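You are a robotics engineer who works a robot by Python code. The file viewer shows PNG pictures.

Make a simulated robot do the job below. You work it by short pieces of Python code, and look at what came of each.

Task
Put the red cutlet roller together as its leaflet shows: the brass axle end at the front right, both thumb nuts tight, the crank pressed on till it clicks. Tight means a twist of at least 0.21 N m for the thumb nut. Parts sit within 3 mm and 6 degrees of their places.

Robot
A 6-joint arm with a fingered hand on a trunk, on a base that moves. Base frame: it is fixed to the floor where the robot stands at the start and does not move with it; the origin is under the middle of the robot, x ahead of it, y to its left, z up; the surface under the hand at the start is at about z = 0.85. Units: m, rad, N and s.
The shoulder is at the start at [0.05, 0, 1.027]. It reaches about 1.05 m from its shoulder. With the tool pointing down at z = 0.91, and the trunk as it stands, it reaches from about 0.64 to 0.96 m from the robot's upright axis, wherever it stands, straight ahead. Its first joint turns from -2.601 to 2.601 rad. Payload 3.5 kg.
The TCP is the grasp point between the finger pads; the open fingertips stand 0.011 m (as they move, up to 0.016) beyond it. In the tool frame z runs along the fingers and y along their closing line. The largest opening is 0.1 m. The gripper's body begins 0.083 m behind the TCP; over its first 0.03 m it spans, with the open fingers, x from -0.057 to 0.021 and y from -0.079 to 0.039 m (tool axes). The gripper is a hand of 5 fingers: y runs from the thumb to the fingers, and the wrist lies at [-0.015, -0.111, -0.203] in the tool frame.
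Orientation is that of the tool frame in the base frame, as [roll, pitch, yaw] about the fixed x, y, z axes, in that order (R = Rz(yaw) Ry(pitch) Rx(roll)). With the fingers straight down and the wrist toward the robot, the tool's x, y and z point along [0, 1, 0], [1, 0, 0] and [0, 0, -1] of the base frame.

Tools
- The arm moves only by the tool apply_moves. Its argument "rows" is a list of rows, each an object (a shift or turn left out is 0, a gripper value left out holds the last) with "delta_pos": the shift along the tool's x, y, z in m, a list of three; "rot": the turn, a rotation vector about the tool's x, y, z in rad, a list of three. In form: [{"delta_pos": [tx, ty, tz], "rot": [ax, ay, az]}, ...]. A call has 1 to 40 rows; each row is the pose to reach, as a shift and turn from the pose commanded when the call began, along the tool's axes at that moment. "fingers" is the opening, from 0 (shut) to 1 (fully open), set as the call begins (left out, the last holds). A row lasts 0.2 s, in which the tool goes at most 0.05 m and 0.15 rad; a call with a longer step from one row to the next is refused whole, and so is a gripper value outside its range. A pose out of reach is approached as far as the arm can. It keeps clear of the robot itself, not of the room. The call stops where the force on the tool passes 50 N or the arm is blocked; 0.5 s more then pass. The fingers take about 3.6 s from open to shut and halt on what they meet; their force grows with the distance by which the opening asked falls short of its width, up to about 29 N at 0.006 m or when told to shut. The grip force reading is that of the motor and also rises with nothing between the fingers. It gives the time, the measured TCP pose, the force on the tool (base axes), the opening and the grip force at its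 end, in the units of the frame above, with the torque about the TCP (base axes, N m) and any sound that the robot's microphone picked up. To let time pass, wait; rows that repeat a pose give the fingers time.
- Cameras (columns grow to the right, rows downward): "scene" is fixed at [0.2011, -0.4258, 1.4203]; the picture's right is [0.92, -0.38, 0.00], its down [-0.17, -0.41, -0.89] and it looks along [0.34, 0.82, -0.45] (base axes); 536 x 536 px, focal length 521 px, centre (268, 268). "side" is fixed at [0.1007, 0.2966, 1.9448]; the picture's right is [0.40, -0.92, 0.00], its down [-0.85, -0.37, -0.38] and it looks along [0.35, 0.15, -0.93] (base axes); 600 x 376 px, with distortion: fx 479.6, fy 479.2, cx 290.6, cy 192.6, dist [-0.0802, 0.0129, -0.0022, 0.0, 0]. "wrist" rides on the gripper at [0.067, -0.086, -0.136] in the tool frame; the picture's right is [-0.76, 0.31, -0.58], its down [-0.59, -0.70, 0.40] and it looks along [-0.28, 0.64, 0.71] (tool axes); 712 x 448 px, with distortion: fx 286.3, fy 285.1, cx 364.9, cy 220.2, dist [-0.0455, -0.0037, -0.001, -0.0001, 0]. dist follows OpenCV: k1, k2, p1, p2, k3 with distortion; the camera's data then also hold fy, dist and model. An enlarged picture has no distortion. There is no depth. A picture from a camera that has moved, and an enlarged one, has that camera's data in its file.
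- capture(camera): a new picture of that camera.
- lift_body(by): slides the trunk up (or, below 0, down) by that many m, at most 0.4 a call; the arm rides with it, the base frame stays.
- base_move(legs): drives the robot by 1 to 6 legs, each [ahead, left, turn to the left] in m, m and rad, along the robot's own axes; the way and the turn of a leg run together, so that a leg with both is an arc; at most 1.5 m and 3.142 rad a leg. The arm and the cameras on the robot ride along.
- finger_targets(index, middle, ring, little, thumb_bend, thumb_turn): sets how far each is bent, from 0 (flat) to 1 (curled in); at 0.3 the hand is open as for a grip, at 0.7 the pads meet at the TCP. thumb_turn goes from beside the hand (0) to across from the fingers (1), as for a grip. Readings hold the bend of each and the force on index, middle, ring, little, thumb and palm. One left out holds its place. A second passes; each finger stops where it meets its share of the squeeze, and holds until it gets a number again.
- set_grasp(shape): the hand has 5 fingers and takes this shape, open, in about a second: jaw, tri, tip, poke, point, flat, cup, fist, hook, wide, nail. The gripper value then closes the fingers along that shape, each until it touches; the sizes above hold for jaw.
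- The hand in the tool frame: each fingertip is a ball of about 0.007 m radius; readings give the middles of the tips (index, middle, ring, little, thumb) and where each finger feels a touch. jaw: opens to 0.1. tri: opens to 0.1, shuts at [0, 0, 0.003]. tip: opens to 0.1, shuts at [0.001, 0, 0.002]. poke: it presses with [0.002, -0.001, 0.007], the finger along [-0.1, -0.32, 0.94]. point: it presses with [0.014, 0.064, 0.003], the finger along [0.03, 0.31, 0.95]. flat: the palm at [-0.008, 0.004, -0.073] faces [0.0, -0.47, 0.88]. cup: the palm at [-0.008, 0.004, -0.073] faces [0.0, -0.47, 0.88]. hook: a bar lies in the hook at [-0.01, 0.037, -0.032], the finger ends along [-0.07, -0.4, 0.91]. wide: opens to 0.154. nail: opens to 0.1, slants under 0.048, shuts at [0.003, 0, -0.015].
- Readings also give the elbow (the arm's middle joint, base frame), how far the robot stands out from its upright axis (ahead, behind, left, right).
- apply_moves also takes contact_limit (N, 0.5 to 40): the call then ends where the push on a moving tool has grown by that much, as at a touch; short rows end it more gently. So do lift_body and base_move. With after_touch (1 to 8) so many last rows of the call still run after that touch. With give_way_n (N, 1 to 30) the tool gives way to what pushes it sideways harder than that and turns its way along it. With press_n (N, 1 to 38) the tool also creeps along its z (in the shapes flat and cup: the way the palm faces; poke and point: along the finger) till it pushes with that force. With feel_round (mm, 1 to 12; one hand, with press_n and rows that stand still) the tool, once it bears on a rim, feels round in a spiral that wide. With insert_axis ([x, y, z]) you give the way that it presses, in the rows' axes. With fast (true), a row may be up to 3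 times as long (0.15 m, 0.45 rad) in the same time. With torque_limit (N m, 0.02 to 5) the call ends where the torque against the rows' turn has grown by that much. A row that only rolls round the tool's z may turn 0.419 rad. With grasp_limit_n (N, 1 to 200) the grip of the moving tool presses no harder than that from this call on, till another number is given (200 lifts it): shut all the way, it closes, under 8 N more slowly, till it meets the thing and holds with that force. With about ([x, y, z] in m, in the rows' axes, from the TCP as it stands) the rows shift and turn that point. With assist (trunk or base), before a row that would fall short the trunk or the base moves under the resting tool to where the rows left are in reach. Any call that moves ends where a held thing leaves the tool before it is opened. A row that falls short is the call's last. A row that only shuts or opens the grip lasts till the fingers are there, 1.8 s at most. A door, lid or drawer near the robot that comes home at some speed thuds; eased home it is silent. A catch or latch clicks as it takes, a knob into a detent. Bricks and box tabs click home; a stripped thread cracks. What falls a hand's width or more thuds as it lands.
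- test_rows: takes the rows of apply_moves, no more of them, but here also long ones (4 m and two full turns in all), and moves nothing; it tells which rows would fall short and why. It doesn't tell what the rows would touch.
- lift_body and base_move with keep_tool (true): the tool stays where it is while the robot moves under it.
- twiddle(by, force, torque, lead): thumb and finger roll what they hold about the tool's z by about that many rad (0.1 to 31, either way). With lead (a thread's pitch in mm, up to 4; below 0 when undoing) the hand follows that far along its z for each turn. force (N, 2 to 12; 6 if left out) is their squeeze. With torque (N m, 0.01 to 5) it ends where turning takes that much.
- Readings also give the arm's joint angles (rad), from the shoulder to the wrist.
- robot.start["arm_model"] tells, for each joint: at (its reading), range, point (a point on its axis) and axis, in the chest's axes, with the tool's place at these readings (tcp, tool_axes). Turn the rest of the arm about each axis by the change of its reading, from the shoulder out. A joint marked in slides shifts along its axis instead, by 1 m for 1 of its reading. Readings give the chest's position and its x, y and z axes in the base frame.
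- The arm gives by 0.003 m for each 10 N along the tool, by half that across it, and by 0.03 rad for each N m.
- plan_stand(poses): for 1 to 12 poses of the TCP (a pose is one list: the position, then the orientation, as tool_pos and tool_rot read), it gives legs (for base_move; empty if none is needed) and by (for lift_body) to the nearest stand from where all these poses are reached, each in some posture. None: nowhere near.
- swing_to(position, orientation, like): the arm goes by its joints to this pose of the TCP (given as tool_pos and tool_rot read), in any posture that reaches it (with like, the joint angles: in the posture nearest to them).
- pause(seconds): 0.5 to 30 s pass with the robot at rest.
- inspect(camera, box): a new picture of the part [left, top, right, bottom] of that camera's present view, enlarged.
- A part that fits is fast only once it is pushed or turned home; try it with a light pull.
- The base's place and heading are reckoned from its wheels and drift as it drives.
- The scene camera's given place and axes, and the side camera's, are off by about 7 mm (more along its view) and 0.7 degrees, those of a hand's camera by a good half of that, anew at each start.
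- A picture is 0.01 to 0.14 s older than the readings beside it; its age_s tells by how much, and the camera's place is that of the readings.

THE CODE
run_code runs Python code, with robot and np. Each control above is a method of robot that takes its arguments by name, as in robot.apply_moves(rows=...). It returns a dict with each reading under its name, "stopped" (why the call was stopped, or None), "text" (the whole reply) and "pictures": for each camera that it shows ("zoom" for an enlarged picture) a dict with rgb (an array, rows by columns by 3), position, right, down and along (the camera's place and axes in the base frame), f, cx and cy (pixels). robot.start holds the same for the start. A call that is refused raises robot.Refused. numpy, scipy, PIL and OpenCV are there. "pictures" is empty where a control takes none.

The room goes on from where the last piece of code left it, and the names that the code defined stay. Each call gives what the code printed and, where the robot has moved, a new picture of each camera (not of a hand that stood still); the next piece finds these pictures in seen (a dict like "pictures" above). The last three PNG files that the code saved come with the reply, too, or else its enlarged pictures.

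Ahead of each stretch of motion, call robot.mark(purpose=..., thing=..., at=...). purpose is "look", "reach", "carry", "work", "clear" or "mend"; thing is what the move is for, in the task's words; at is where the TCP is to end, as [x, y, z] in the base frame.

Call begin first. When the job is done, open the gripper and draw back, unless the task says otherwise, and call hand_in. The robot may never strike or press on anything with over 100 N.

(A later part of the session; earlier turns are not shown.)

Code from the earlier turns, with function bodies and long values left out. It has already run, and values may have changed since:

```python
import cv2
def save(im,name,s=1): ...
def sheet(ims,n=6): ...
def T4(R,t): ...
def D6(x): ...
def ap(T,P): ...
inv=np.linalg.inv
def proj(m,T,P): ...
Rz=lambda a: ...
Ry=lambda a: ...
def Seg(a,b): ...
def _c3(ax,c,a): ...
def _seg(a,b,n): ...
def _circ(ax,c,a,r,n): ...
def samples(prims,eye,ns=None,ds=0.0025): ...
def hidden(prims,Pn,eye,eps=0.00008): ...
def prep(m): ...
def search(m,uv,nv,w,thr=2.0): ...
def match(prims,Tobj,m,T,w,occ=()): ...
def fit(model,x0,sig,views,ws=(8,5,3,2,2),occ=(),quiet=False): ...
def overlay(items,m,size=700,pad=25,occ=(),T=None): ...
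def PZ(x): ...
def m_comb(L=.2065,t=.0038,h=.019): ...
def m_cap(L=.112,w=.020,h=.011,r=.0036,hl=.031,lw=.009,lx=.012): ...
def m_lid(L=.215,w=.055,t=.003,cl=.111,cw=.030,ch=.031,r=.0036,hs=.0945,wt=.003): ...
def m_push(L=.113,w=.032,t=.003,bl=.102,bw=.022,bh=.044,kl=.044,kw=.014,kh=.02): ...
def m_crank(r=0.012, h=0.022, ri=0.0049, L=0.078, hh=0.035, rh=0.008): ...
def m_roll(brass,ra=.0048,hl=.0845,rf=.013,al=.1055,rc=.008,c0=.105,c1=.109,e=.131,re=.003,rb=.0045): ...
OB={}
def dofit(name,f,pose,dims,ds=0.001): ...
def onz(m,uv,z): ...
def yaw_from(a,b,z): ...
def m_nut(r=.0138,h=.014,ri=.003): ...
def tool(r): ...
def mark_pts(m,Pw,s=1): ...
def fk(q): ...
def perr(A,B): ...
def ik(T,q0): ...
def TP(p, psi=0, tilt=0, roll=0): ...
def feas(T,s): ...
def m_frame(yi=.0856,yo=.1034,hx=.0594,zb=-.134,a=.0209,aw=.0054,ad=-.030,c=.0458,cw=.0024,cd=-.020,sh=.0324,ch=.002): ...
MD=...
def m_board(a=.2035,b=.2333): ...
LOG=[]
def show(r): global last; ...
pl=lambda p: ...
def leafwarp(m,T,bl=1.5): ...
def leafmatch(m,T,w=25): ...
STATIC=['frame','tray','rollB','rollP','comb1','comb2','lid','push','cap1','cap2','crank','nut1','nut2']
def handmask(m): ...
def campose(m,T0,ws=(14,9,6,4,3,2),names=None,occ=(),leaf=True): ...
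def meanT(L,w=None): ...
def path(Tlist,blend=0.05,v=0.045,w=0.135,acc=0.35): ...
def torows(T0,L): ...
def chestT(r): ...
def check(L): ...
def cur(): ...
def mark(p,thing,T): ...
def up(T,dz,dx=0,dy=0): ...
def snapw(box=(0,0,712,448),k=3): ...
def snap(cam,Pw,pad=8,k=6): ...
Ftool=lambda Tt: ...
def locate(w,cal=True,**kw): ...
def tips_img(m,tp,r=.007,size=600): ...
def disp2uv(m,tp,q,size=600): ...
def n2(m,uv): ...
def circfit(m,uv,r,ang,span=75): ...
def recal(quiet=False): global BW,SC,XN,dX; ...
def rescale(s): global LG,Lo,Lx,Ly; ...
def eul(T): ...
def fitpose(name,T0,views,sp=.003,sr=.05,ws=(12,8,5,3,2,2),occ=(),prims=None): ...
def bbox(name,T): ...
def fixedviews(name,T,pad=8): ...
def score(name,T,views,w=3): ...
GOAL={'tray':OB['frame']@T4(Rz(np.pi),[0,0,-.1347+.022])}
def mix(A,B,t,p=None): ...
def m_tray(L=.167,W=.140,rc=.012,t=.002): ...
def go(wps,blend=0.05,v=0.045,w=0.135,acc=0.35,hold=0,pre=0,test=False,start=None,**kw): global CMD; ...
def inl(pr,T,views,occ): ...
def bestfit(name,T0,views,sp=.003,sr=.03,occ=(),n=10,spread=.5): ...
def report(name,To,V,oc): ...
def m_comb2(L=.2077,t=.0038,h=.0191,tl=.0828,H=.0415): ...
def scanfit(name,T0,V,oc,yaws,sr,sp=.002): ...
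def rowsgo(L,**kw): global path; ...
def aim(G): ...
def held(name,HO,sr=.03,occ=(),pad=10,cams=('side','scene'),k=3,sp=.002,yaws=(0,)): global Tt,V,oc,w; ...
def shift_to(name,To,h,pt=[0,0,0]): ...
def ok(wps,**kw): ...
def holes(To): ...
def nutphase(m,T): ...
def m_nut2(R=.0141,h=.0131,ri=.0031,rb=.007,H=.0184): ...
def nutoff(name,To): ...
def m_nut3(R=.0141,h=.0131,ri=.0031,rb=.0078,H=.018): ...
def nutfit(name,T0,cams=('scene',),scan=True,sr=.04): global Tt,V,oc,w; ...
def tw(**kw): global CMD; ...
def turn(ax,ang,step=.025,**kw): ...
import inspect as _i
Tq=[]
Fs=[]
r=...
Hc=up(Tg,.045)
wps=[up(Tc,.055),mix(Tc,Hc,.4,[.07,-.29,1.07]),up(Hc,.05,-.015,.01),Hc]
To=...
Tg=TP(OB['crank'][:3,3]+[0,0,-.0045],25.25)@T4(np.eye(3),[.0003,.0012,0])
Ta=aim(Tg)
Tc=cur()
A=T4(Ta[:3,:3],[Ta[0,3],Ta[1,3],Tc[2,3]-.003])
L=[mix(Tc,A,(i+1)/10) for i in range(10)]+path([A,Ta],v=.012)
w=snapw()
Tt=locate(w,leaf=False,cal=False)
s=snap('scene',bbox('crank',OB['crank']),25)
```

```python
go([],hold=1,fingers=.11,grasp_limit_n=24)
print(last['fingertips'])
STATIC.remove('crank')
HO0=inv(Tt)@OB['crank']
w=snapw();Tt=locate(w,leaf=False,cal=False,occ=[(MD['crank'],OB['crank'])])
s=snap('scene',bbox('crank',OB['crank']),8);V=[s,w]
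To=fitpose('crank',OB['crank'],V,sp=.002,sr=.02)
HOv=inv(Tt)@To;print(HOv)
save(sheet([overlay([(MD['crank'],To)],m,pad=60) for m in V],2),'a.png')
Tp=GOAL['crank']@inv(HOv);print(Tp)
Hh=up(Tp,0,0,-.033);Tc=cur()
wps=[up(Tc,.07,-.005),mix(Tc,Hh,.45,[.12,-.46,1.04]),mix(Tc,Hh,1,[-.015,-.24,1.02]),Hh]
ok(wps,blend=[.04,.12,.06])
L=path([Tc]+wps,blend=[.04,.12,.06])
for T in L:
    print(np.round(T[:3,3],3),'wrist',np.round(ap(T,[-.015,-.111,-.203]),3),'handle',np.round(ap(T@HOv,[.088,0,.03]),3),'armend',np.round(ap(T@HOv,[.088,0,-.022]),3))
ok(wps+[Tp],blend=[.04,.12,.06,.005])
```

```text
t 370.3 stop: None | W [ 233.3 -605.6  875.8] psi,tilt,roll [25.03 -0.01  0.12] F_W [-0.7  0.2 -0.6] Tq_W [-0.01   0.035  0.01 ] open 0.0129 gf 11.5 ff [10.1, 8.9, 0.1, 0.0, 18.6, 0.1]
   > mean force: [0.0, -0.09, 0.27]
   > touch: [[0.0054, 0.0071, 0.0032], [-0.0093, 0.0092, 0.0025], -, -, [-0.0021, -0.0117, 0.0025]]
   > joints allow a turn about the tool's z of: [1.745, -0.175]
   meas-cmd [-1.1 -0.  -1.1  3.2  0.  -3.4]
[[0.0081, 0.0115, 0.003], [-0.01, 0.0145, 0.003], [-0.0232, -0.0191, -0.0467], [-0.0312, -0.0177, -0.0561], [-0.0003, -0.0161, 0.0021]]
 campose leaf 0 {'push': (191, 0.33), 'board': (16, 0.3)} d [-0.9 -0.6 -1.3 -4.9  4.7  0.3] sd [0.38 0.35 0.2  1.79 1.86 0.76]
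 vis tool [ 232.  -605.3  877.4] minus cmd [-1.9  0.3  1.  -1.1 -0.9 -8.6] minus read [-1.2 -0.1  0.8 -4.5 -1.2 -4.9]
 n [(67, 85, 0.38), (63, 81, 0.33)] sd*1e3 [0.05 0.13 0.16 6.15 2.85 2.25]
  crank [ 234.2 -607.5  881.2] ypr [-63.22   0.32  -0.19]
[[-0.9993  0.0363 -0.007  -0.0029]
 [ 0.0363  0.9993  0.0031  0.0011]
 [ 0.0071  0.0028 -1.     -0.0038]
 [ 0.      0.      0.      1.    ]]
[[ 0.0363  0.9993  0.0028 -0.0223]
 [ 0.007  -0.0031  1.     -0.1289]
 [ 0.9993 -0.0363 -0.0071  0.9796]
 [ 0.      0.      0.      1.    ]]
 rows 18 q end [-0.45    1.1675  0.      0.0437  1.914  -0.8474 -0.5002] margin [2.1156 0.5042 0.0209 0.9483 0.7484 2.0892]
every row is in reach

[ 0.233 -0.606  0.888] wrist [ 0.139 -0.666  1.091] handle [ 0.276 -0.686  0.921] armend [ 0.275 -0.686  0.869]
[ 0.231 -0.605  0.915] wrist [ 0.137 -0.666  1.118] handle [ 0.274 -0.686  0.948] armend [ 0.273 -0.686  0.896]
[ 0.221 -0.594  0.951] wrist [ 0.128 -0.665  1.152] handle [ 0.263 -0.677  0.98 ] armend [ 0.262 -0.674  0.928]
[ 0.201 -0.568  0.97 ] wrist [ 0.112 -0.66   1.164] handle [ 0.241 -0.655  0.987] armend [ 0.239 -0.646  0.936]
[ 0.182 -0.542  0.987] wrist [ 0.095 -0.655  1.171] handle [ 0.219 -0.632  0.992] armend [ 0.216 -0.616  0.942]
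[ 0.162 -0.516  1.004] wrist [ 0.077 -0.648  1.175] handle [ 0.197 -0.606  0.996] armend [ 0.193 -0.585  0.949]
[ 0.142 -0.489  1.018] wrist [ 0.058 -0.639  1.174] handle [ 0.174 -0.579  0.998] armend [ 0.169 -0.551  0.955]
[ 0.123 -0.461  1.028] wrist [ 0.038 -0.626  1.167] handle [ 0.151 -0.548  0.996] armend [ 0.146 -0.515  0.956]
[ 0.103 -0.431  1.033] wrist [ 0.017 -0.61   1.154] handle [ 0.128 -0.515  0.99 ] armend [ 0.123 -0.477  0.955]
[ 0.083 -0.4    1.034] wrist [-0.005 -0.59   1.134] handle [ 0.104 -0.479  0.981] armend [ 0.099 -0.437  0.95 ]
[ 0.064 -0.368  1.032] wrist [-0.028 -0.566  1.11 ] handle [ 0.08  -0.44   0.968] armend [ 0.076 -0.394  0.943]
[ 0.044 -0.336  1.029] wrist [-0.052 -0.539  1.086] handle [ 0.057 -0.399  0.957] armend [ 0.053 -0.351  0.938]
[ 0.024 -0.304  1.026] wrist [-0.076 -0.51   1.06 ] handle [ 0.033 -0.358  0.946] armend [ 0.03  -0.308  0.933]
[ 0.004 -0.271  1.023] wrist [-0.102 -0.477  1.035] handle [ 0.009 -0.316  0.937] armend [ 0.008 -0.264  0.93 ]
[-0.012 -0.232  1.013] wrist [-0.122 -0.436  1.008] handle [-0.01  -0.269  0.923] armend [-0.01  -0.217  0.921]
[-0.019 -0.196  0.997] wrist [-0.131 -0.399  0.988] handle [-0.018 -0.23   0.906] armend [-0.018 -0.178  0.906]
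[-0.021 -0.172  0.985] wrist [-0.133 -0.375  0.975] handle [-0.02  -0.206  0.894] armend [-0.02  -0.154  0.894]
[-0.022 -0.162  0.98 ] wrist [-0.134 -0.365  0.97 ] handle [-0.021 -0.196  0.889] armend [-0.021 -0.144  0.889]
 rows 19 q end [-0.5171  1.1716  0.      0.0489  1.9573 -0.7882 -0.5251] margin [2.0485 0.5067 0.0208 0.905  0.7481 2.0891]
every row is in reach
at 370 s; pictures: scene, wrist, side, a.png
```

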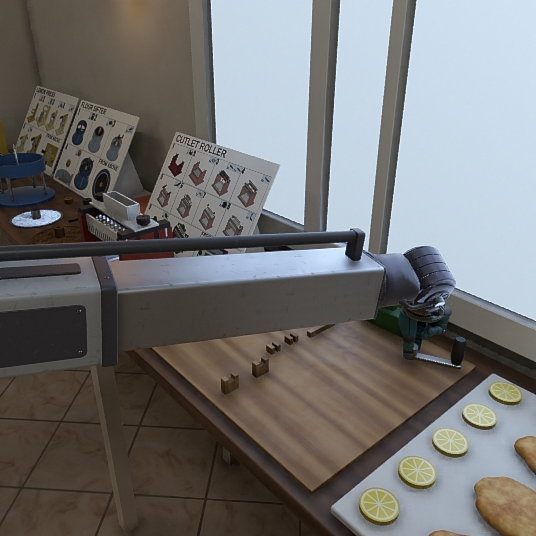

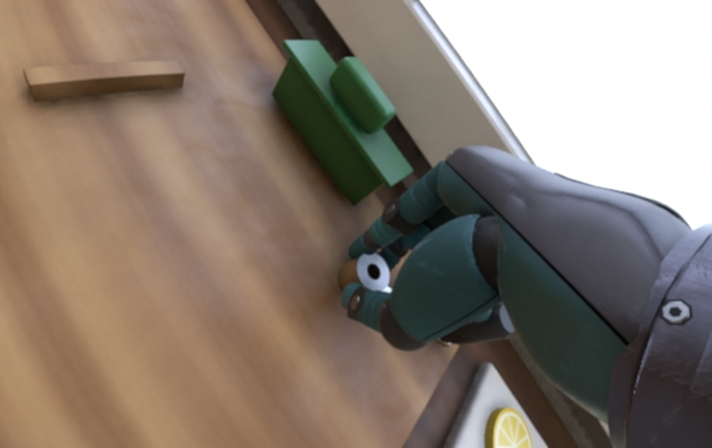

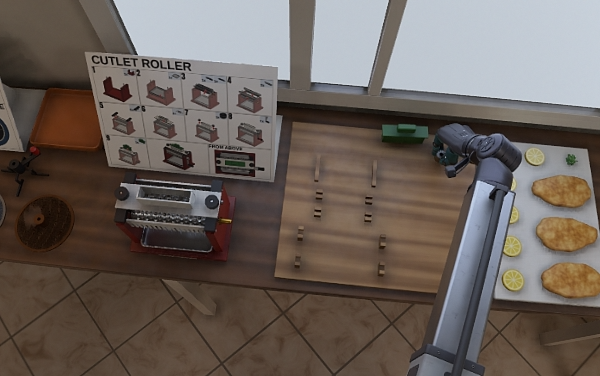

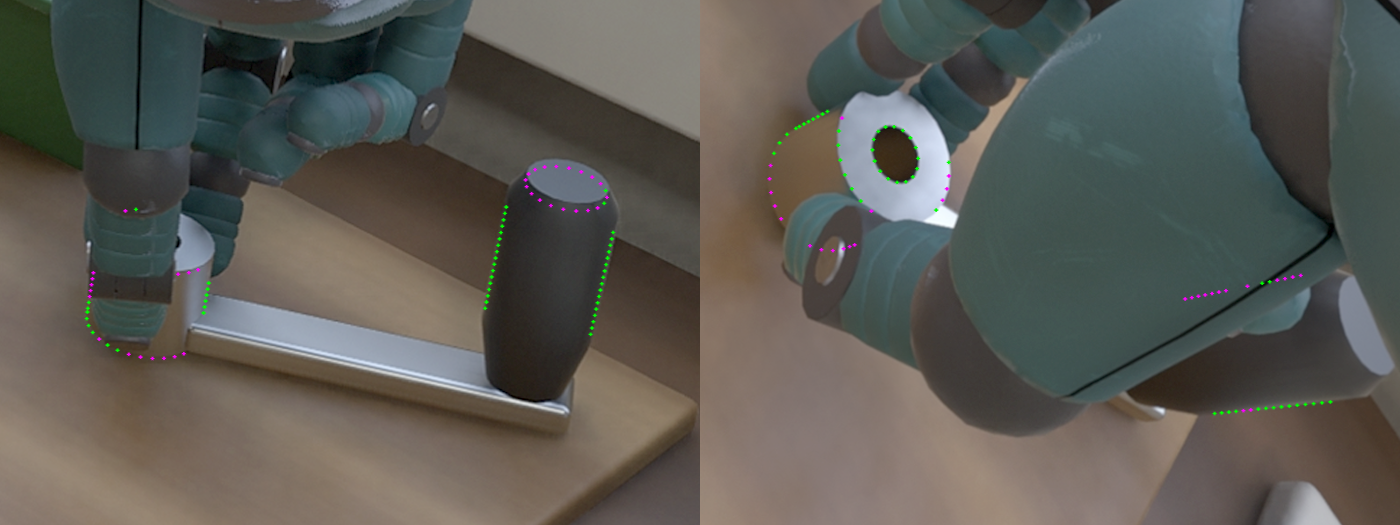

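```python
oc=[]
To=scanfit('crank',up(OB['crank'],0,.001,-.001),V,oc,[0,1,2,3,4,5],[.01,.01,.04],.002);report('crank',To,V,oc)
HOv=inv(Tt)@To;print(HOv)
```

```text
[(91, 5), (90, 4), (89, 1), (89, 0)]
  scores [92, 91, 88, 85, 84]
 n [(81, 84, 0.21), (48, 76, 0.46)] sd*1e3 [0.06 0.12 0.16 6.05 2.42 3.6 ]
  crank [ 234.3 -607.6  881.1] ypr [-60.67   0.53  -0.32]
  off goal mm [ 255.6 -474.9  -95.6] deg [-87.42 -22.62  23.32]
[[-0.9967  0.0808 -0.0104 -0.003 ]
 [ 0.0807  0.9967  0.0058  0.0012]
 [ 0.0108  0.0049 -0.9999 -0.0037]
 [ 0.      0.      0.      1.    ]]
at 370 s; pictures: a.png
```

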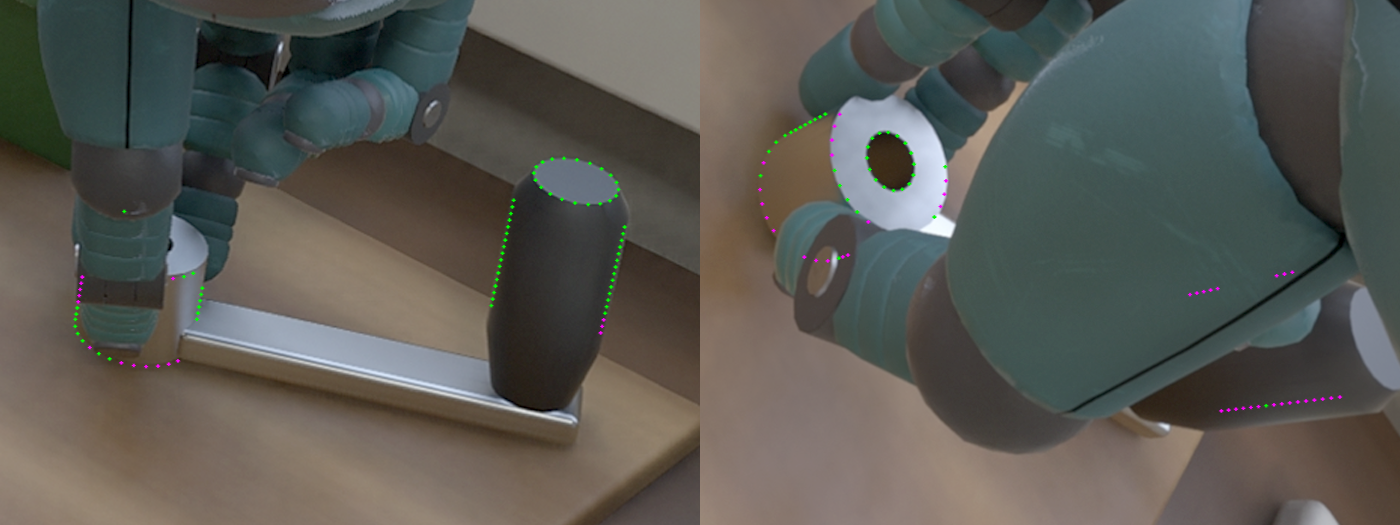

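```python
def multifit(name,T0,V,oc,starts,sr,sp=.002):
    out=[]
    for d in starts:
        T1=T0@D6(d);sig=np.r_[np.ones(3)*sp,np.ones(3)*sr]
        x=fit(lambda x:(MD[name],T1@D6(x)),np.zeros(6),sig,V,ws=(8,5,3,2),occ=oc,quiet=True);T=T1@D6(x);out.append((inl(MD[name],T,V,oc),T))
    out.sort(key=lambda a:-a[0])
    for o in out[:5]: print(int(o[0]),np.round(o[1][:3,3]*1000,1),np.round(np.degrees(perr(inv(T0)@o[1],np.eye(4))[3:]),2))
    return out[0][1]
To=multifit('crank',up(OB['crank'],0,.001,-.001),V,oc,[[0,0,0,a,b,c] for a in(-.03,0,.03) for b in(0,-.02,-.04) for c in(0,.03,.06)],.02)
report('crank',To,V,oc);print(eul(To))
HOv=inv(Tt)@To;print(HOv)
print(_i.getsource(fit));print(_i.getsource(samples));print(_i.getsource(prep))
```

```text
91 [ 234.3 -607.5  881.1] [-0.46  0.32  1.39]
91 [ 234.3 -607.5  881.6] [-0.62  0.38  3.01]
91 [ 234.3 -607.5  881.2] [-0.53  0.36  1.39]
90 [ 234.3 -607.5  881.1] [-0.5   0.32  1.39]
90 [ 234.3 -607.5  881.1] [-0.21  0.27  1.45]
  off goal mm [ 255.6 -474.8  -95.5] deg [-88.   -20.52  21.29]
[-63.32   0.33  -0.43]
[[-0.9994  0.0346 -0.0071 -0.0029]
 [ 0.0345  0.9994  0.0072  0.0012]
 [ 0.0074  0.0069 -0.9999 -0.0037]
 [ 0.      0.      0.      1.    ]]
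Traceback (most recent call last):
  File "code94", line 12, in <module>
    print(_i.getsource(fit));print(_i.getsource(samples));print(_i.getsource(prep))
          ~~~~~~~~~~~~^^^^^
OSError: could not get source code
at 370 s; pictures: a.png
```

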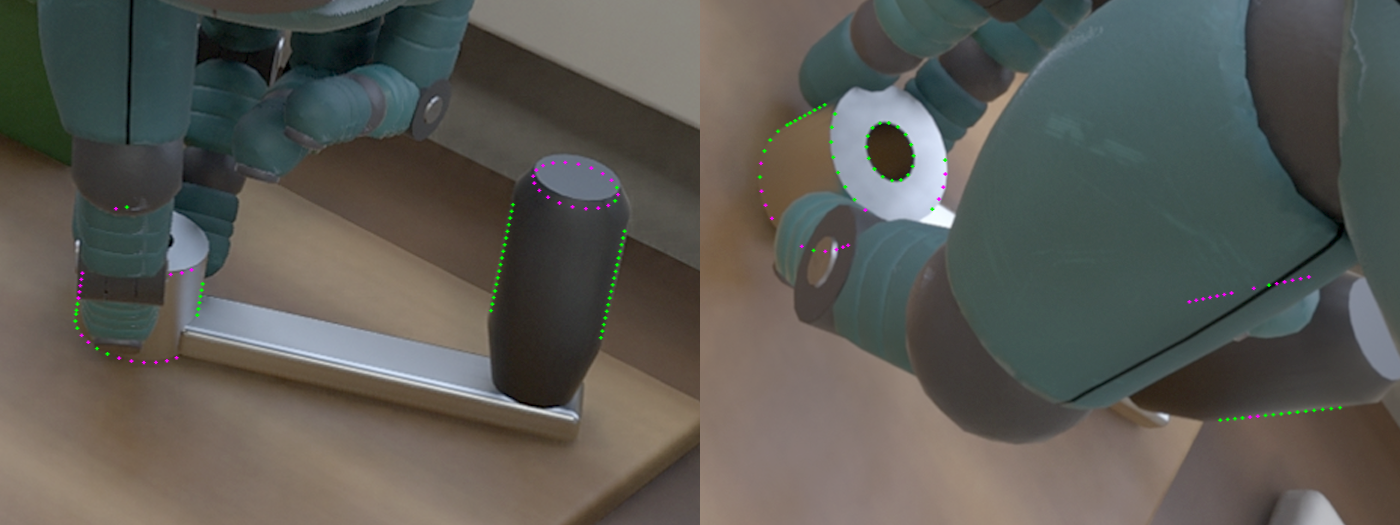

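```python
HOv=T4(np.diag([-1.,1,-1])@Rz(np.radians(2.8)).T,[-.0027,.0003,-.0045]);
HOv[:3,:3]=(inv(TP([0,0,0],25.0))@T4(Rz(np.radians(-62.2)),[0,0,0]))[:3,:3];print(HOv)
Tp=GOAL['crank']@inv(HOv)
Hh=up(Tp,0,0,-.033);Tc=cur()
wps=[up(Tc,.07,-.005),mix(Tc,Hh,.45,[.12,-.46,1.04]),mix(Tc,Hh,1,[-.015,-.24,1.02]),Hh]
if ok(wps,blend=[.04,.12,.06],acc=.25):
    mark('carry','crank',Tp)
    go(wps,blend=[.04,.12,.06],acc=.25)
    print(last['fingertips'])
    To=held('crank',HOv,sr=.04,yaws=(-4,-2,0,2,4))
```

```text
[[-0.9988  0.0488  0.     -0.0027]
 [ 0.0488  0.9988  0.      0.0003]
 [ 0.      0.     -1.     -0.0045]
 [ 0.      0.      0.      1.    ]]
 rows 19 q end [-0.4505  1.168   0.      0.045   1.9097 -0.8486 -0.4827] margin [2.1151 0.5047 0.0205 0.9526 0.7453 2.0878]
every row is in reach

t 375.4 stop: None | W [ -20.6 -161.5  980.3] psi,tilt,roll [ 0.19  3.09 89.7 ] F_W [-0.   0.5 -0.5] Tq_W [-0.   -0.   -0.04] open 0.0144 gf 13.3 ff [5.8, 9.0, 0.1, 0.1, 12.8, 0.0]
   > touch: [[0.0056, 0.0066, 0.0028], [-0.0067, 0.0106, 0.004], -, -, [-0.0014, -0.0123, 0.0029]]
   > joints allow a turn about the tool's z of: [2.618, -2.094]
   meas-cmd [ 0.9 -0.3  0.9 -5.2  5.   3.6]
[[0.0078, 0.0108, 0.0033], [-0.0081, 0.0134, 0.0042], [-0.0231, -0.0184, -0.0544], [-0.0325, -0.0175, -0.0622], [0.0002, -0.0171, 0.0031]]
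 campose leaf 91 {'frame': (265, 0.41), 'board': (22, 0.68), 'tray': (60, 1.31), 'rollP': (19, 0.86), 'rollB': (47, 0.31), 'comb1': (10, 0.27), 'comb2': (65, 0.53), 'cap1': (57, 0.36), 'cap2': (115, 0.5), 'lid': (312, 1.09), 'nut1': (29, 0.82), 'nut2': (121, 0.41)} d [-1.3  0.2  0.1  2.  -0.2 -0.9] sd [0.07 0.06 0.05 0.18 0.22 0.19]
 vis tool [ -21.  -161.5  980.4] minus cmd [ 0.1 -0.2  0.4 -1.4  1.3  2.7] minus read [-0.1  0.6  0.8  0.1 -1.5 -1. ]
[(151, 4), (150, 2), (134, 0), (125, -4)]
  scores [151, 151, 150, 150, 150]
 n [(69, 73, 0.36), (81, 110, 0.5), (62, 65, 0.31)] sd*1e3 [0.07 0.08 0.06 4.05 2.04 1.68]
  crank [ -21.8 -165.9  977. ] ypr [ 62.75  81.58 152.74]
  off goal mm [ -0.5 -33.2   0.3] deg [ 7.48 -3.86  0.02]
at 375 s; pictures: scene, wrist, side, a.png
```

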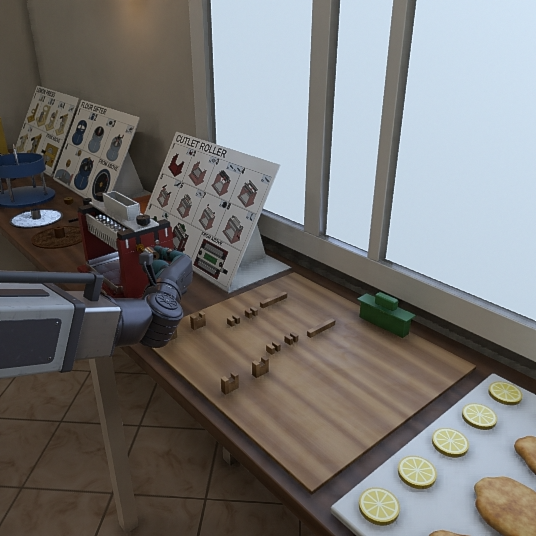

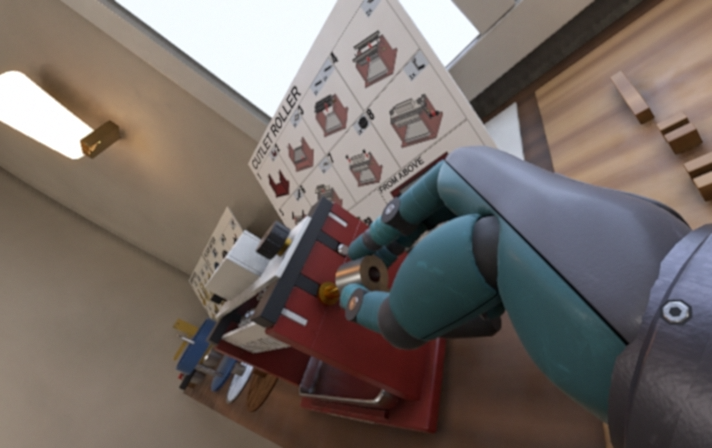

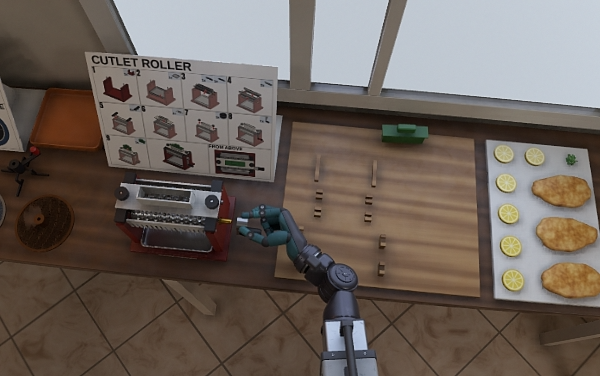

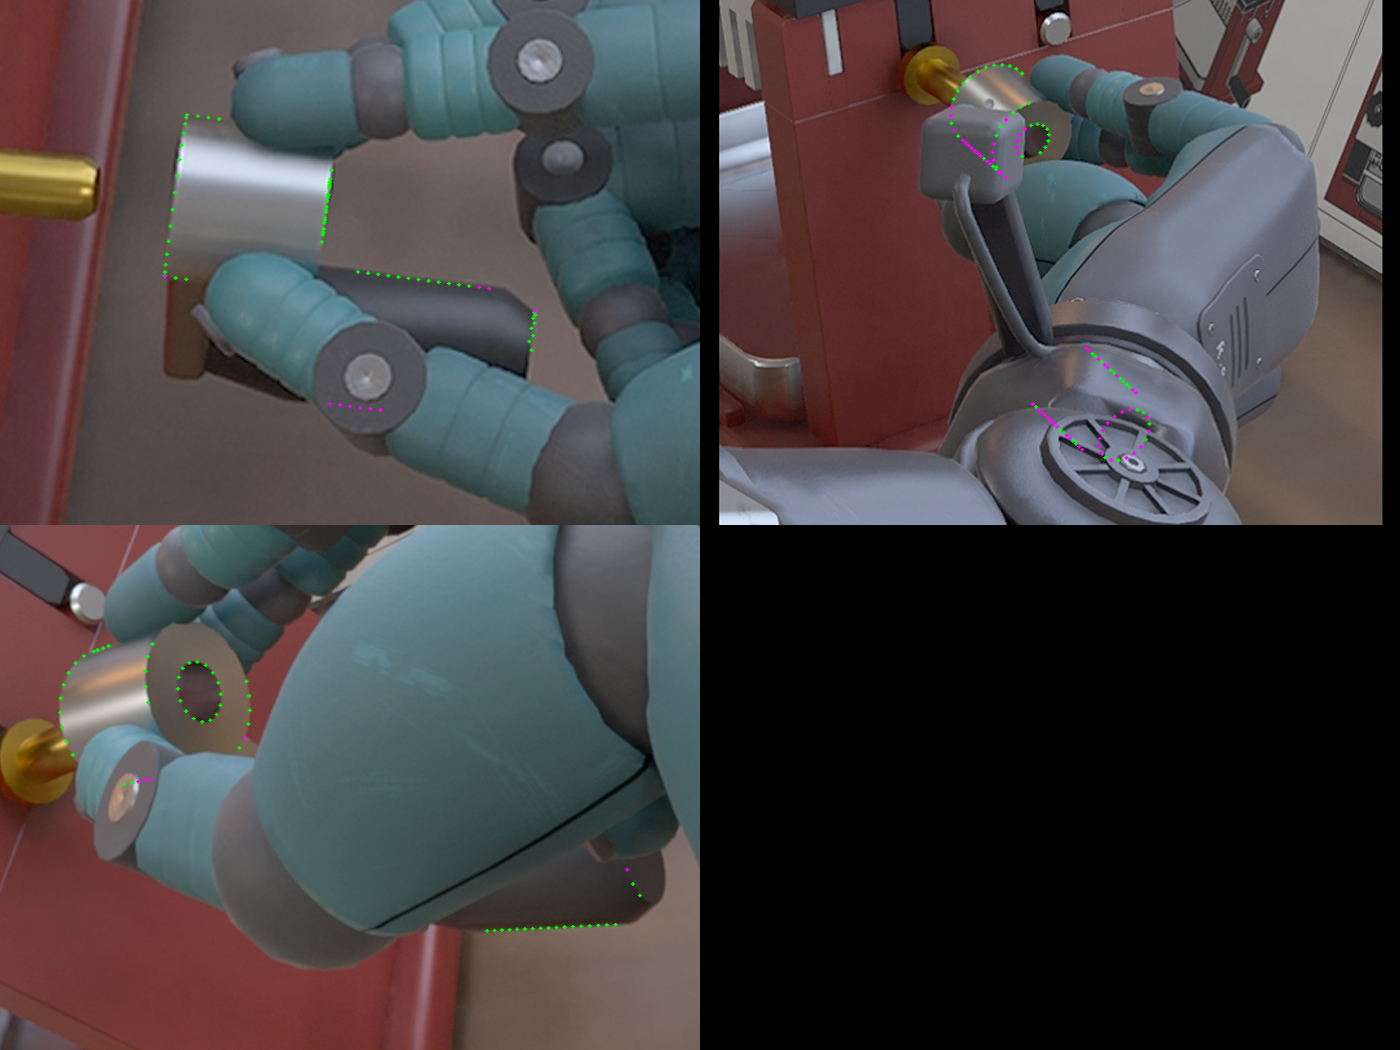

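```python
print(V[1].keys(),V[1]['rgb'].shape,V[1]['teal'].dtype,V[1]['teal'].max())
MD['pin']=MD['rollB'][-3:]
GOAL['pin']=OB['rollB'].copy()
def maskhand(m,Tt):
    prep(m);M=m['teal'].copy();Tc=m['T']
    for c,r in [([.067,-.086,-.136],.0145),([.04,-.086,-.14],.01),([.02,-.086,-.14],.012),([-.015,-.06,-.145],.045),([-.015,-.111,-.203],.05),([-.015,-.03,-.115],.04),([-.02,0,-.10],.035)]:
        p=ap(Tt,c);uv=proj(m,Tc,p[None])[0];d=np.linalg.norm(proj(m,Tc,(p+r*Tc[:3,0])[None])[0]-uv)
        cv2.circle(M,(int(uv[0]),int(uv[1])),int(d),int(m['teal'].max()),-1)
    m['teal']=M;return M
def crankfit(T0,yaws=(0,),sr=.03,pin=True):
    global w,V,Tt,oc,Tpin
    w=snapw(k=4);Tt=locate(w,occ=[(MD['crank'],T0)],cal=False)
    P=np.vstack([bbox('crank',T0),bbox('pin',OB['rollB'])])
    V=[snap(c,P,8) for c in('side','scene')]+[w]
    for m in V: prep(m);m['teal']=cv2.erode(m['teal'],np.ones((7,7)))
    maskhand(V[1],Tt)
    oc=[(MD[j],OB[j]) for j in('frame','cap2','lid')]
    To=scanfit('crank',T0,V,oc,yaws,sr,.002)
    e=perr(To,GOAL['crank']);print('  off goal mm',np.round(e[:3]*1000,1),'deg',np.round(np.degrees(e[3:]),2))
    it=[(MD['crank'],To)]
    if pin:
        Tpin=fitpose('pin',OB['rollB'],V,sp=.001,sr=.0005,ws=(5,3,2,2),occ=oc+[(MD['crank'],To)]);it+=[(MD['pin'],Tpin)]
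    print('  bore mouth - pin tip',np.round((ap(To,[0,0,-.022])-ap(Tpin,[0,-.13105,0]))*1000,2),' mouth-collar',np.round((ap(To,[0,0,-.022])-ap(Tpin,[0,-.10975,0]))*1000,2),'hub in tool',np.round((inv(Tt)@To)[:3,3]*1000,1))
    save(sheet([overlay(it,m,pad=40,occ=oc) for m in V],2),'a.png');return To
To=crankfit(To,yaws=(-2,0,2))
im=V[1]['rgb'].copy();im[V[1]['teal']>0]//=2;save(im,'b.png')
```

```text
dict_keys(['position', 'right', 'down', 'along', 'rgb', 'f', 'cx', 'cy', 'cam', 'T', 'g', 'teal']) (513, 513, 3) uint8 1
 campose leaf 93 {'frame': (265, 0.52), 'board': (22, 0.87), 'tray': (55, 0.87), 'rollP': (21, 0.94), 'rollB': (49, 0.32), 'comb1': (11, 0.11), 'comb2': (65, 0.45), 'cap1': (56, 0.4), 'cap2': (115, 0.62), 'lid': (309, 1.22), 'nut1': (31, 0.62), 'nut2': (120, 0.45)} d [-0.9  0.2  0.   1.7 -0.2 -0.6] sd [0.06 0.05 0.04 0.14 0.18 0.14]
 vis tool [ -21.  -161.6  980.4] minus cmd [ 0.1 -0.2  0.4 -1.3  1.2  2.7] minus read [-0.1  0.6  0.8  0.2 -1.5 -1. ]
[(127, 0), (126, 2), (110, -2)]
  scores [127, 127, 127, 125, 124]
 n [(79, 86, 0.33), (14, 14, 0.12), (65, 70, 0.31)] sd*1e3 [0.06 0.07 0.05 3.57 1.68 1.48]
  crank [ -21.8 -165.9  977. ] ypr [ 63.73  81.64 153.44]
  off goal mm [ -0.5 -33.2   0.3] deg [ 7.48 -3.72  0.29]
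 n [(68, 68, 0.31), (38, 38, 0.11), (47, 47, 0.34)] sd*1e3 [0.08 0.07 0.08 0.5  0.5  0.5 ]
  pin [-21.3  -0.8 976.7] ypr [0.02 0.01 0.01]
  bore mouth - pin tip [ -0.7  -12.24   3.16]  mouth-collar [ -0.69 -33.54   3.16] hub in tool [-3.5 -0.6 -4.4]
at 375 s; pictures: a.png, b.png
```

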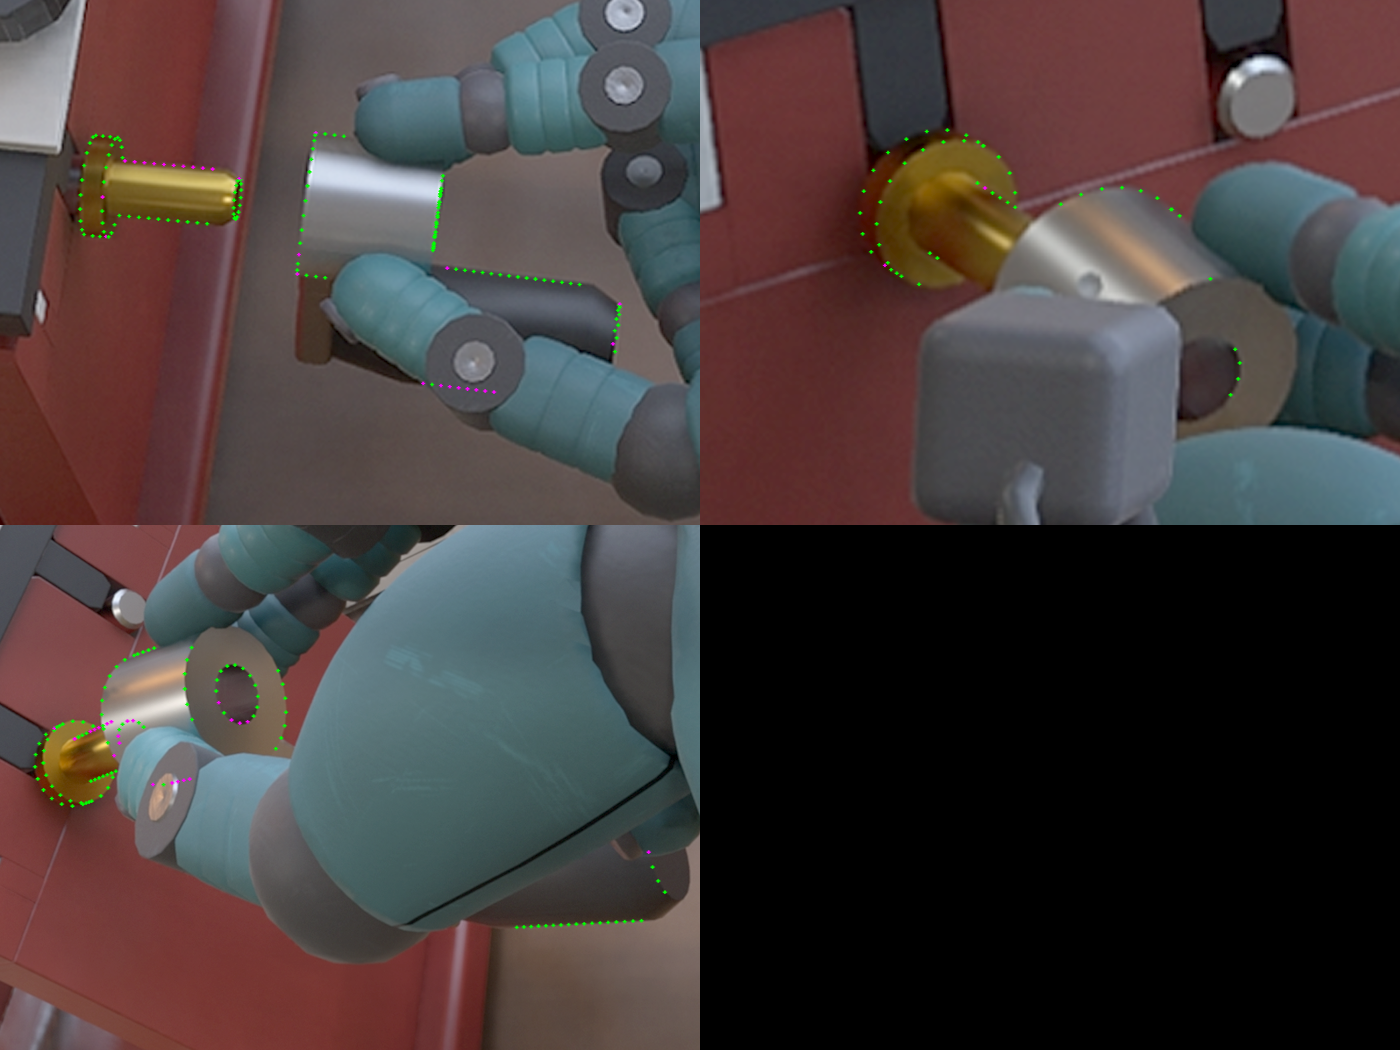

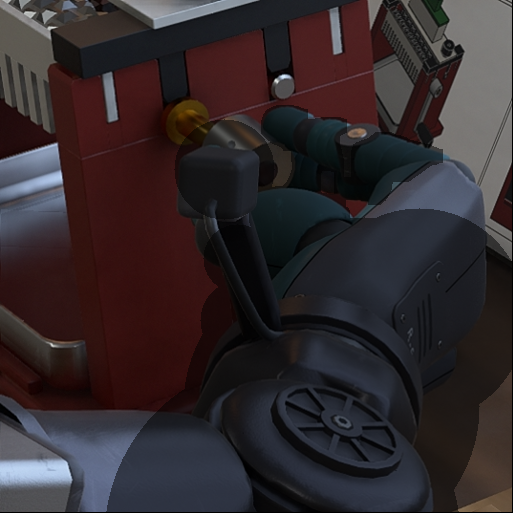

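```python
GOAL['crank'][:3,3]=ap(Tpin,[0,-.10975-.022,0])
Gd=up(GOAL['crank'],0,0,-.0213-.003)
Tn_=Gd@inv(To)@cur()
print(np.round(perr(Tn_,cur())*1000,1))
if ok([Tn_],w=.06):
    HOv=inv(Tt)@To
    go([Tn_],w=.06)
    To=crankfit(cur()@HOv,yaws=(-2,0,2))
```

```text
[   0.7    9.4   -1.  -130.6   64.9   -5.1]
 rows 5 q end [-0.4703  1.2308  0.      0.0354  1.6807 -0.7511 -0.3023] margin [2.0954 0.5139 0.0354 0.98   1.1687 2.5421]
every row is in reach

t 376.9 stop: None | W [ -20.1 -153.2  979.8] psi,tilt,roll [-0.68  6.27 82.53] F_W [ 1.2 -0.1 -0.7] Tq_W [ 0.028  0.022 -0.01 ] open 0.0128 gf 8.3 ff [5.1, 6.9, 0.0, 0.0, 10.5, 0.0]
   > touch: [[0.0057, 0.0072, 0.0026], [-0.0065, 0.0098, 0.0043], -, -, [-0.0012, -0.0117, 0.0023]]
   > joints allow a turn about the tool's z of: [2.618, -2.443]
   meas-cmd [ 0.3 -1.2  0.7  2.1 -4.4  3.3]
 campose leaf 96 {'frame': (243, 0.48), 'board': (23, 0.61), 'tray': (57, 1.21), 'rollP': (22, 1.01), 'rollB': (45, 0.53), 'comb1': (9, 0.13), 'comb2': (65, 0.51), 'cap1': (54, 0.43), 'cap2': (113, 0.63), 'lid': (302, 0.63), 'nut1': (31, 0.62), 'nut2': (119, 0.54)} d [ 0.2  1.4 -1.   0.8  0.1  0.4] sd [0.06 0.05 0.04 0.14 0.17 0.13]
 vis tool [ -20.3 -152.4  980.3] minus cmd [-0.   0.1  0.9  2.7 -2.8  0.4] minus read [-1.5 -0.4 -0.4  0.3 -0.2 -0.8]
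[(104, 0), (103, 2), (100, -2)]
  scores [104, 103, 103, 103, 103]
 n [(76, 76, 0.32), (11, 11, 0.38), (65, 70, 0.35)] sd*1e3 [0.07 0.08 0.07 3.91 1.96 1.46]
  crank [ -21.4 -157.1  977.1] ypr [ 37.31  88.45 127.63]
  off goal mm [ -0.1 -24.5   0.5] deg [ 0.94 -1.23 -0.32]
 n [(68, 68, 0.33), (16, 17, 0.29), (44, 44, 0.44)] sd*1e3 [0.08 0.08 0.1  0.5  0.5  0.5 ]
  pin [-21.3  -0.9 976.8] ypr [0.02 0.01 0.01]
  bore mouth - pin tip [ 0.01 -3.09  0.75]  mouth-collar [  0.02 -24.39   0.74] hub in tool [-3.9 -0.7 -4.2]
at 377 s; pictures: scene, wrist, side, a.png
```

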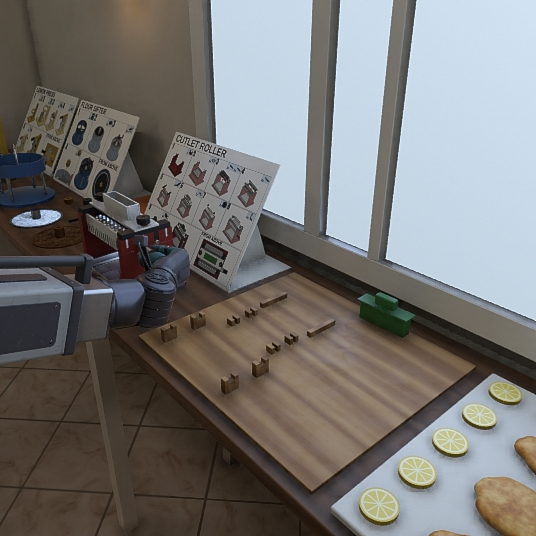

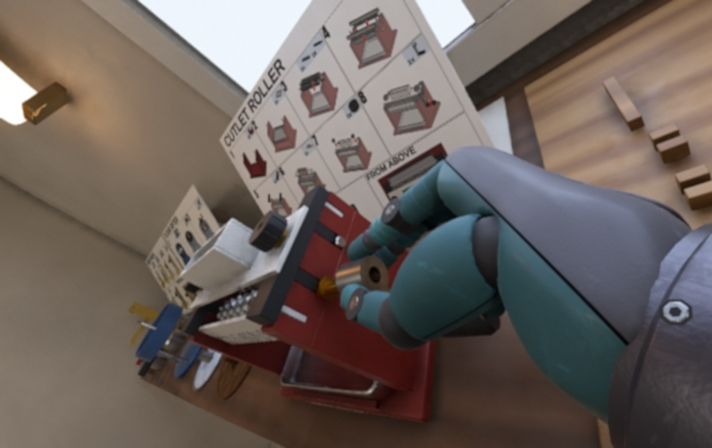

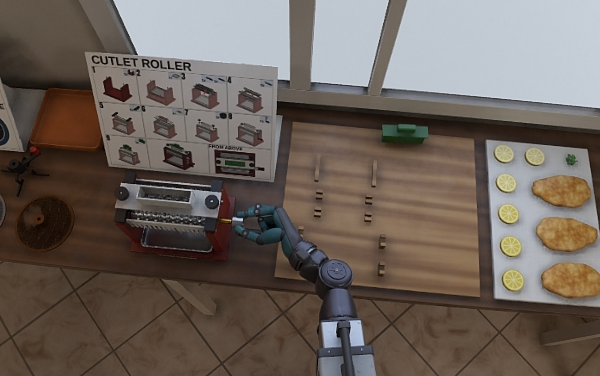

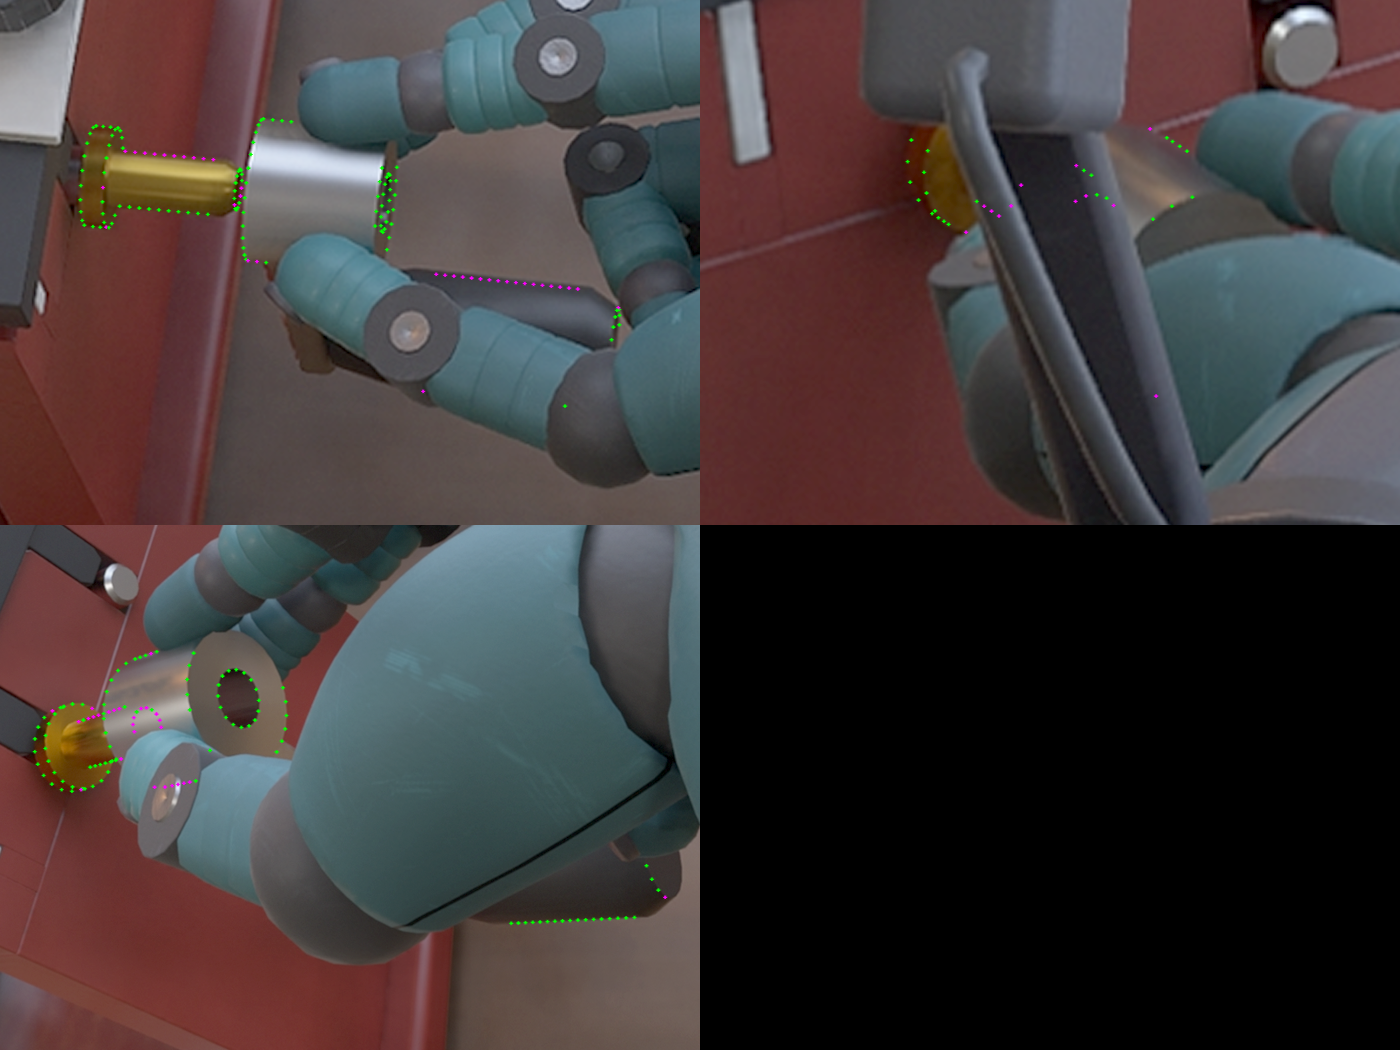

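```python
HOv=inv(Tt)@To
Gc=GOAL['crank'].copy();Gc[:3,:3]=Ry(np.radians(1.2))@Gc[:3,:3]
Tend=Gc@inv(To)@cur();Tc=cur()
print(np.round(perr(Tend,Tc)*1000,1))
L=[up(Tend,0,0,-d) for d in np.arange(.023,-.0011,-.002)]
mark('work','crank',Tend)
rowsgo(L,contact_limit=4)
print(last['fingertips'])
To=crankfit(cur()@HOv,yaws=(-2,0,2))
```

```text
[  0.2  24.5  -0.6 -16.4  42.4   5.8]
t 380.0 stop: None | W [ -19.4 -127.5  981.3] psi,tilt,roll [-1.12  8.77 81.23] F_W [ 0.9 -1.3 -2.1] Tq_W [-0.016  0.016 -0.03 ] open 0.0127 gf 5.9 ff [2.1, 6.1, 0.1, 0.0, 7.2, 0.1]
   > touch: [[0.006, 0.0069, 0.0029], [-0.0068, 0.0109, 0.0037], -, -, [-0.0022, -0.0117, 0.0032]]
   > joints allow a turn about the tool's z of: [2.793, -2.618]
   meas-cmd [ 0.6 -0.5  2.5 -3.9 -2.  -7.7]
[[0.0078, 0.0108, 0.0033], [-0.0081, 0.0138, 0.0039], [-0.0231, -0.0184, -0.0544], [-0.0318, -0.0167, -0.0622], [0.0002, -0.0171, 0.0031]]
 campose leaf 94 {'frame': (234, 0.51), 'board': (23, 0.54), 'tray': (67, 1.2), 'rollP': (15, 1.39), 'rollB': (7, 1.44), 'comb1': (9, 0.16), 'comb2': (67, 0.87), 'cap1': (54, 0.5), 'cap2': (111, 0.67), 'lid': (301, 0.48), 'nut1': (32, 0.77), 'nut2': (118, 0.68)} d [ 0.4 -0.3  0.3 -0.3 -0.5 -0. ] sd [0.05 0.04 0.03 0.14 0.15 0.13]
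 vis tool [ -19.6 -127.6  980. ] minus cmd [ 0.2 -0.3 -0.1 -0.7 -0.6 -3.8] minus read [ 0.4 -0.1 -0.2  0.3  0.   0.5]
[(115, 2), (113, -2), (113, 0)]
  scores [114, 114, 113, 113, 113]
 n [(66, 69, 0.34), (8, 8, 0.15), (65, 69, 0.35)] sd*1e3 [0.08 0.08 0.07 4.03 2.12 1.5 ]
  crank [ -21.2 -132.5  976.5] ypr [-166.57   89.36  -76.14]
  off goal mm [ 0.1  0.1 -0.2] deg [-0.15  0.63 -0.43]
 n [(25, 25, 0.51), (0, 0, 0), (5, 5, 0.17)] sd*1e3 [0.15 0.18 0.21 0.5  0.5  0.5 ]
  pin [-21.6   0.5 976.8] ypr [0.02 0.01 0.01]
  bore mouth - pin tip [ 0.47 20.06 -0.36]  mouth-collar [ 0.48 -1.24 -0.37] hub in tool [-4.4 -1.1 -4.4]
at 380 s; pictures: scene, wrist, side, a.png
```

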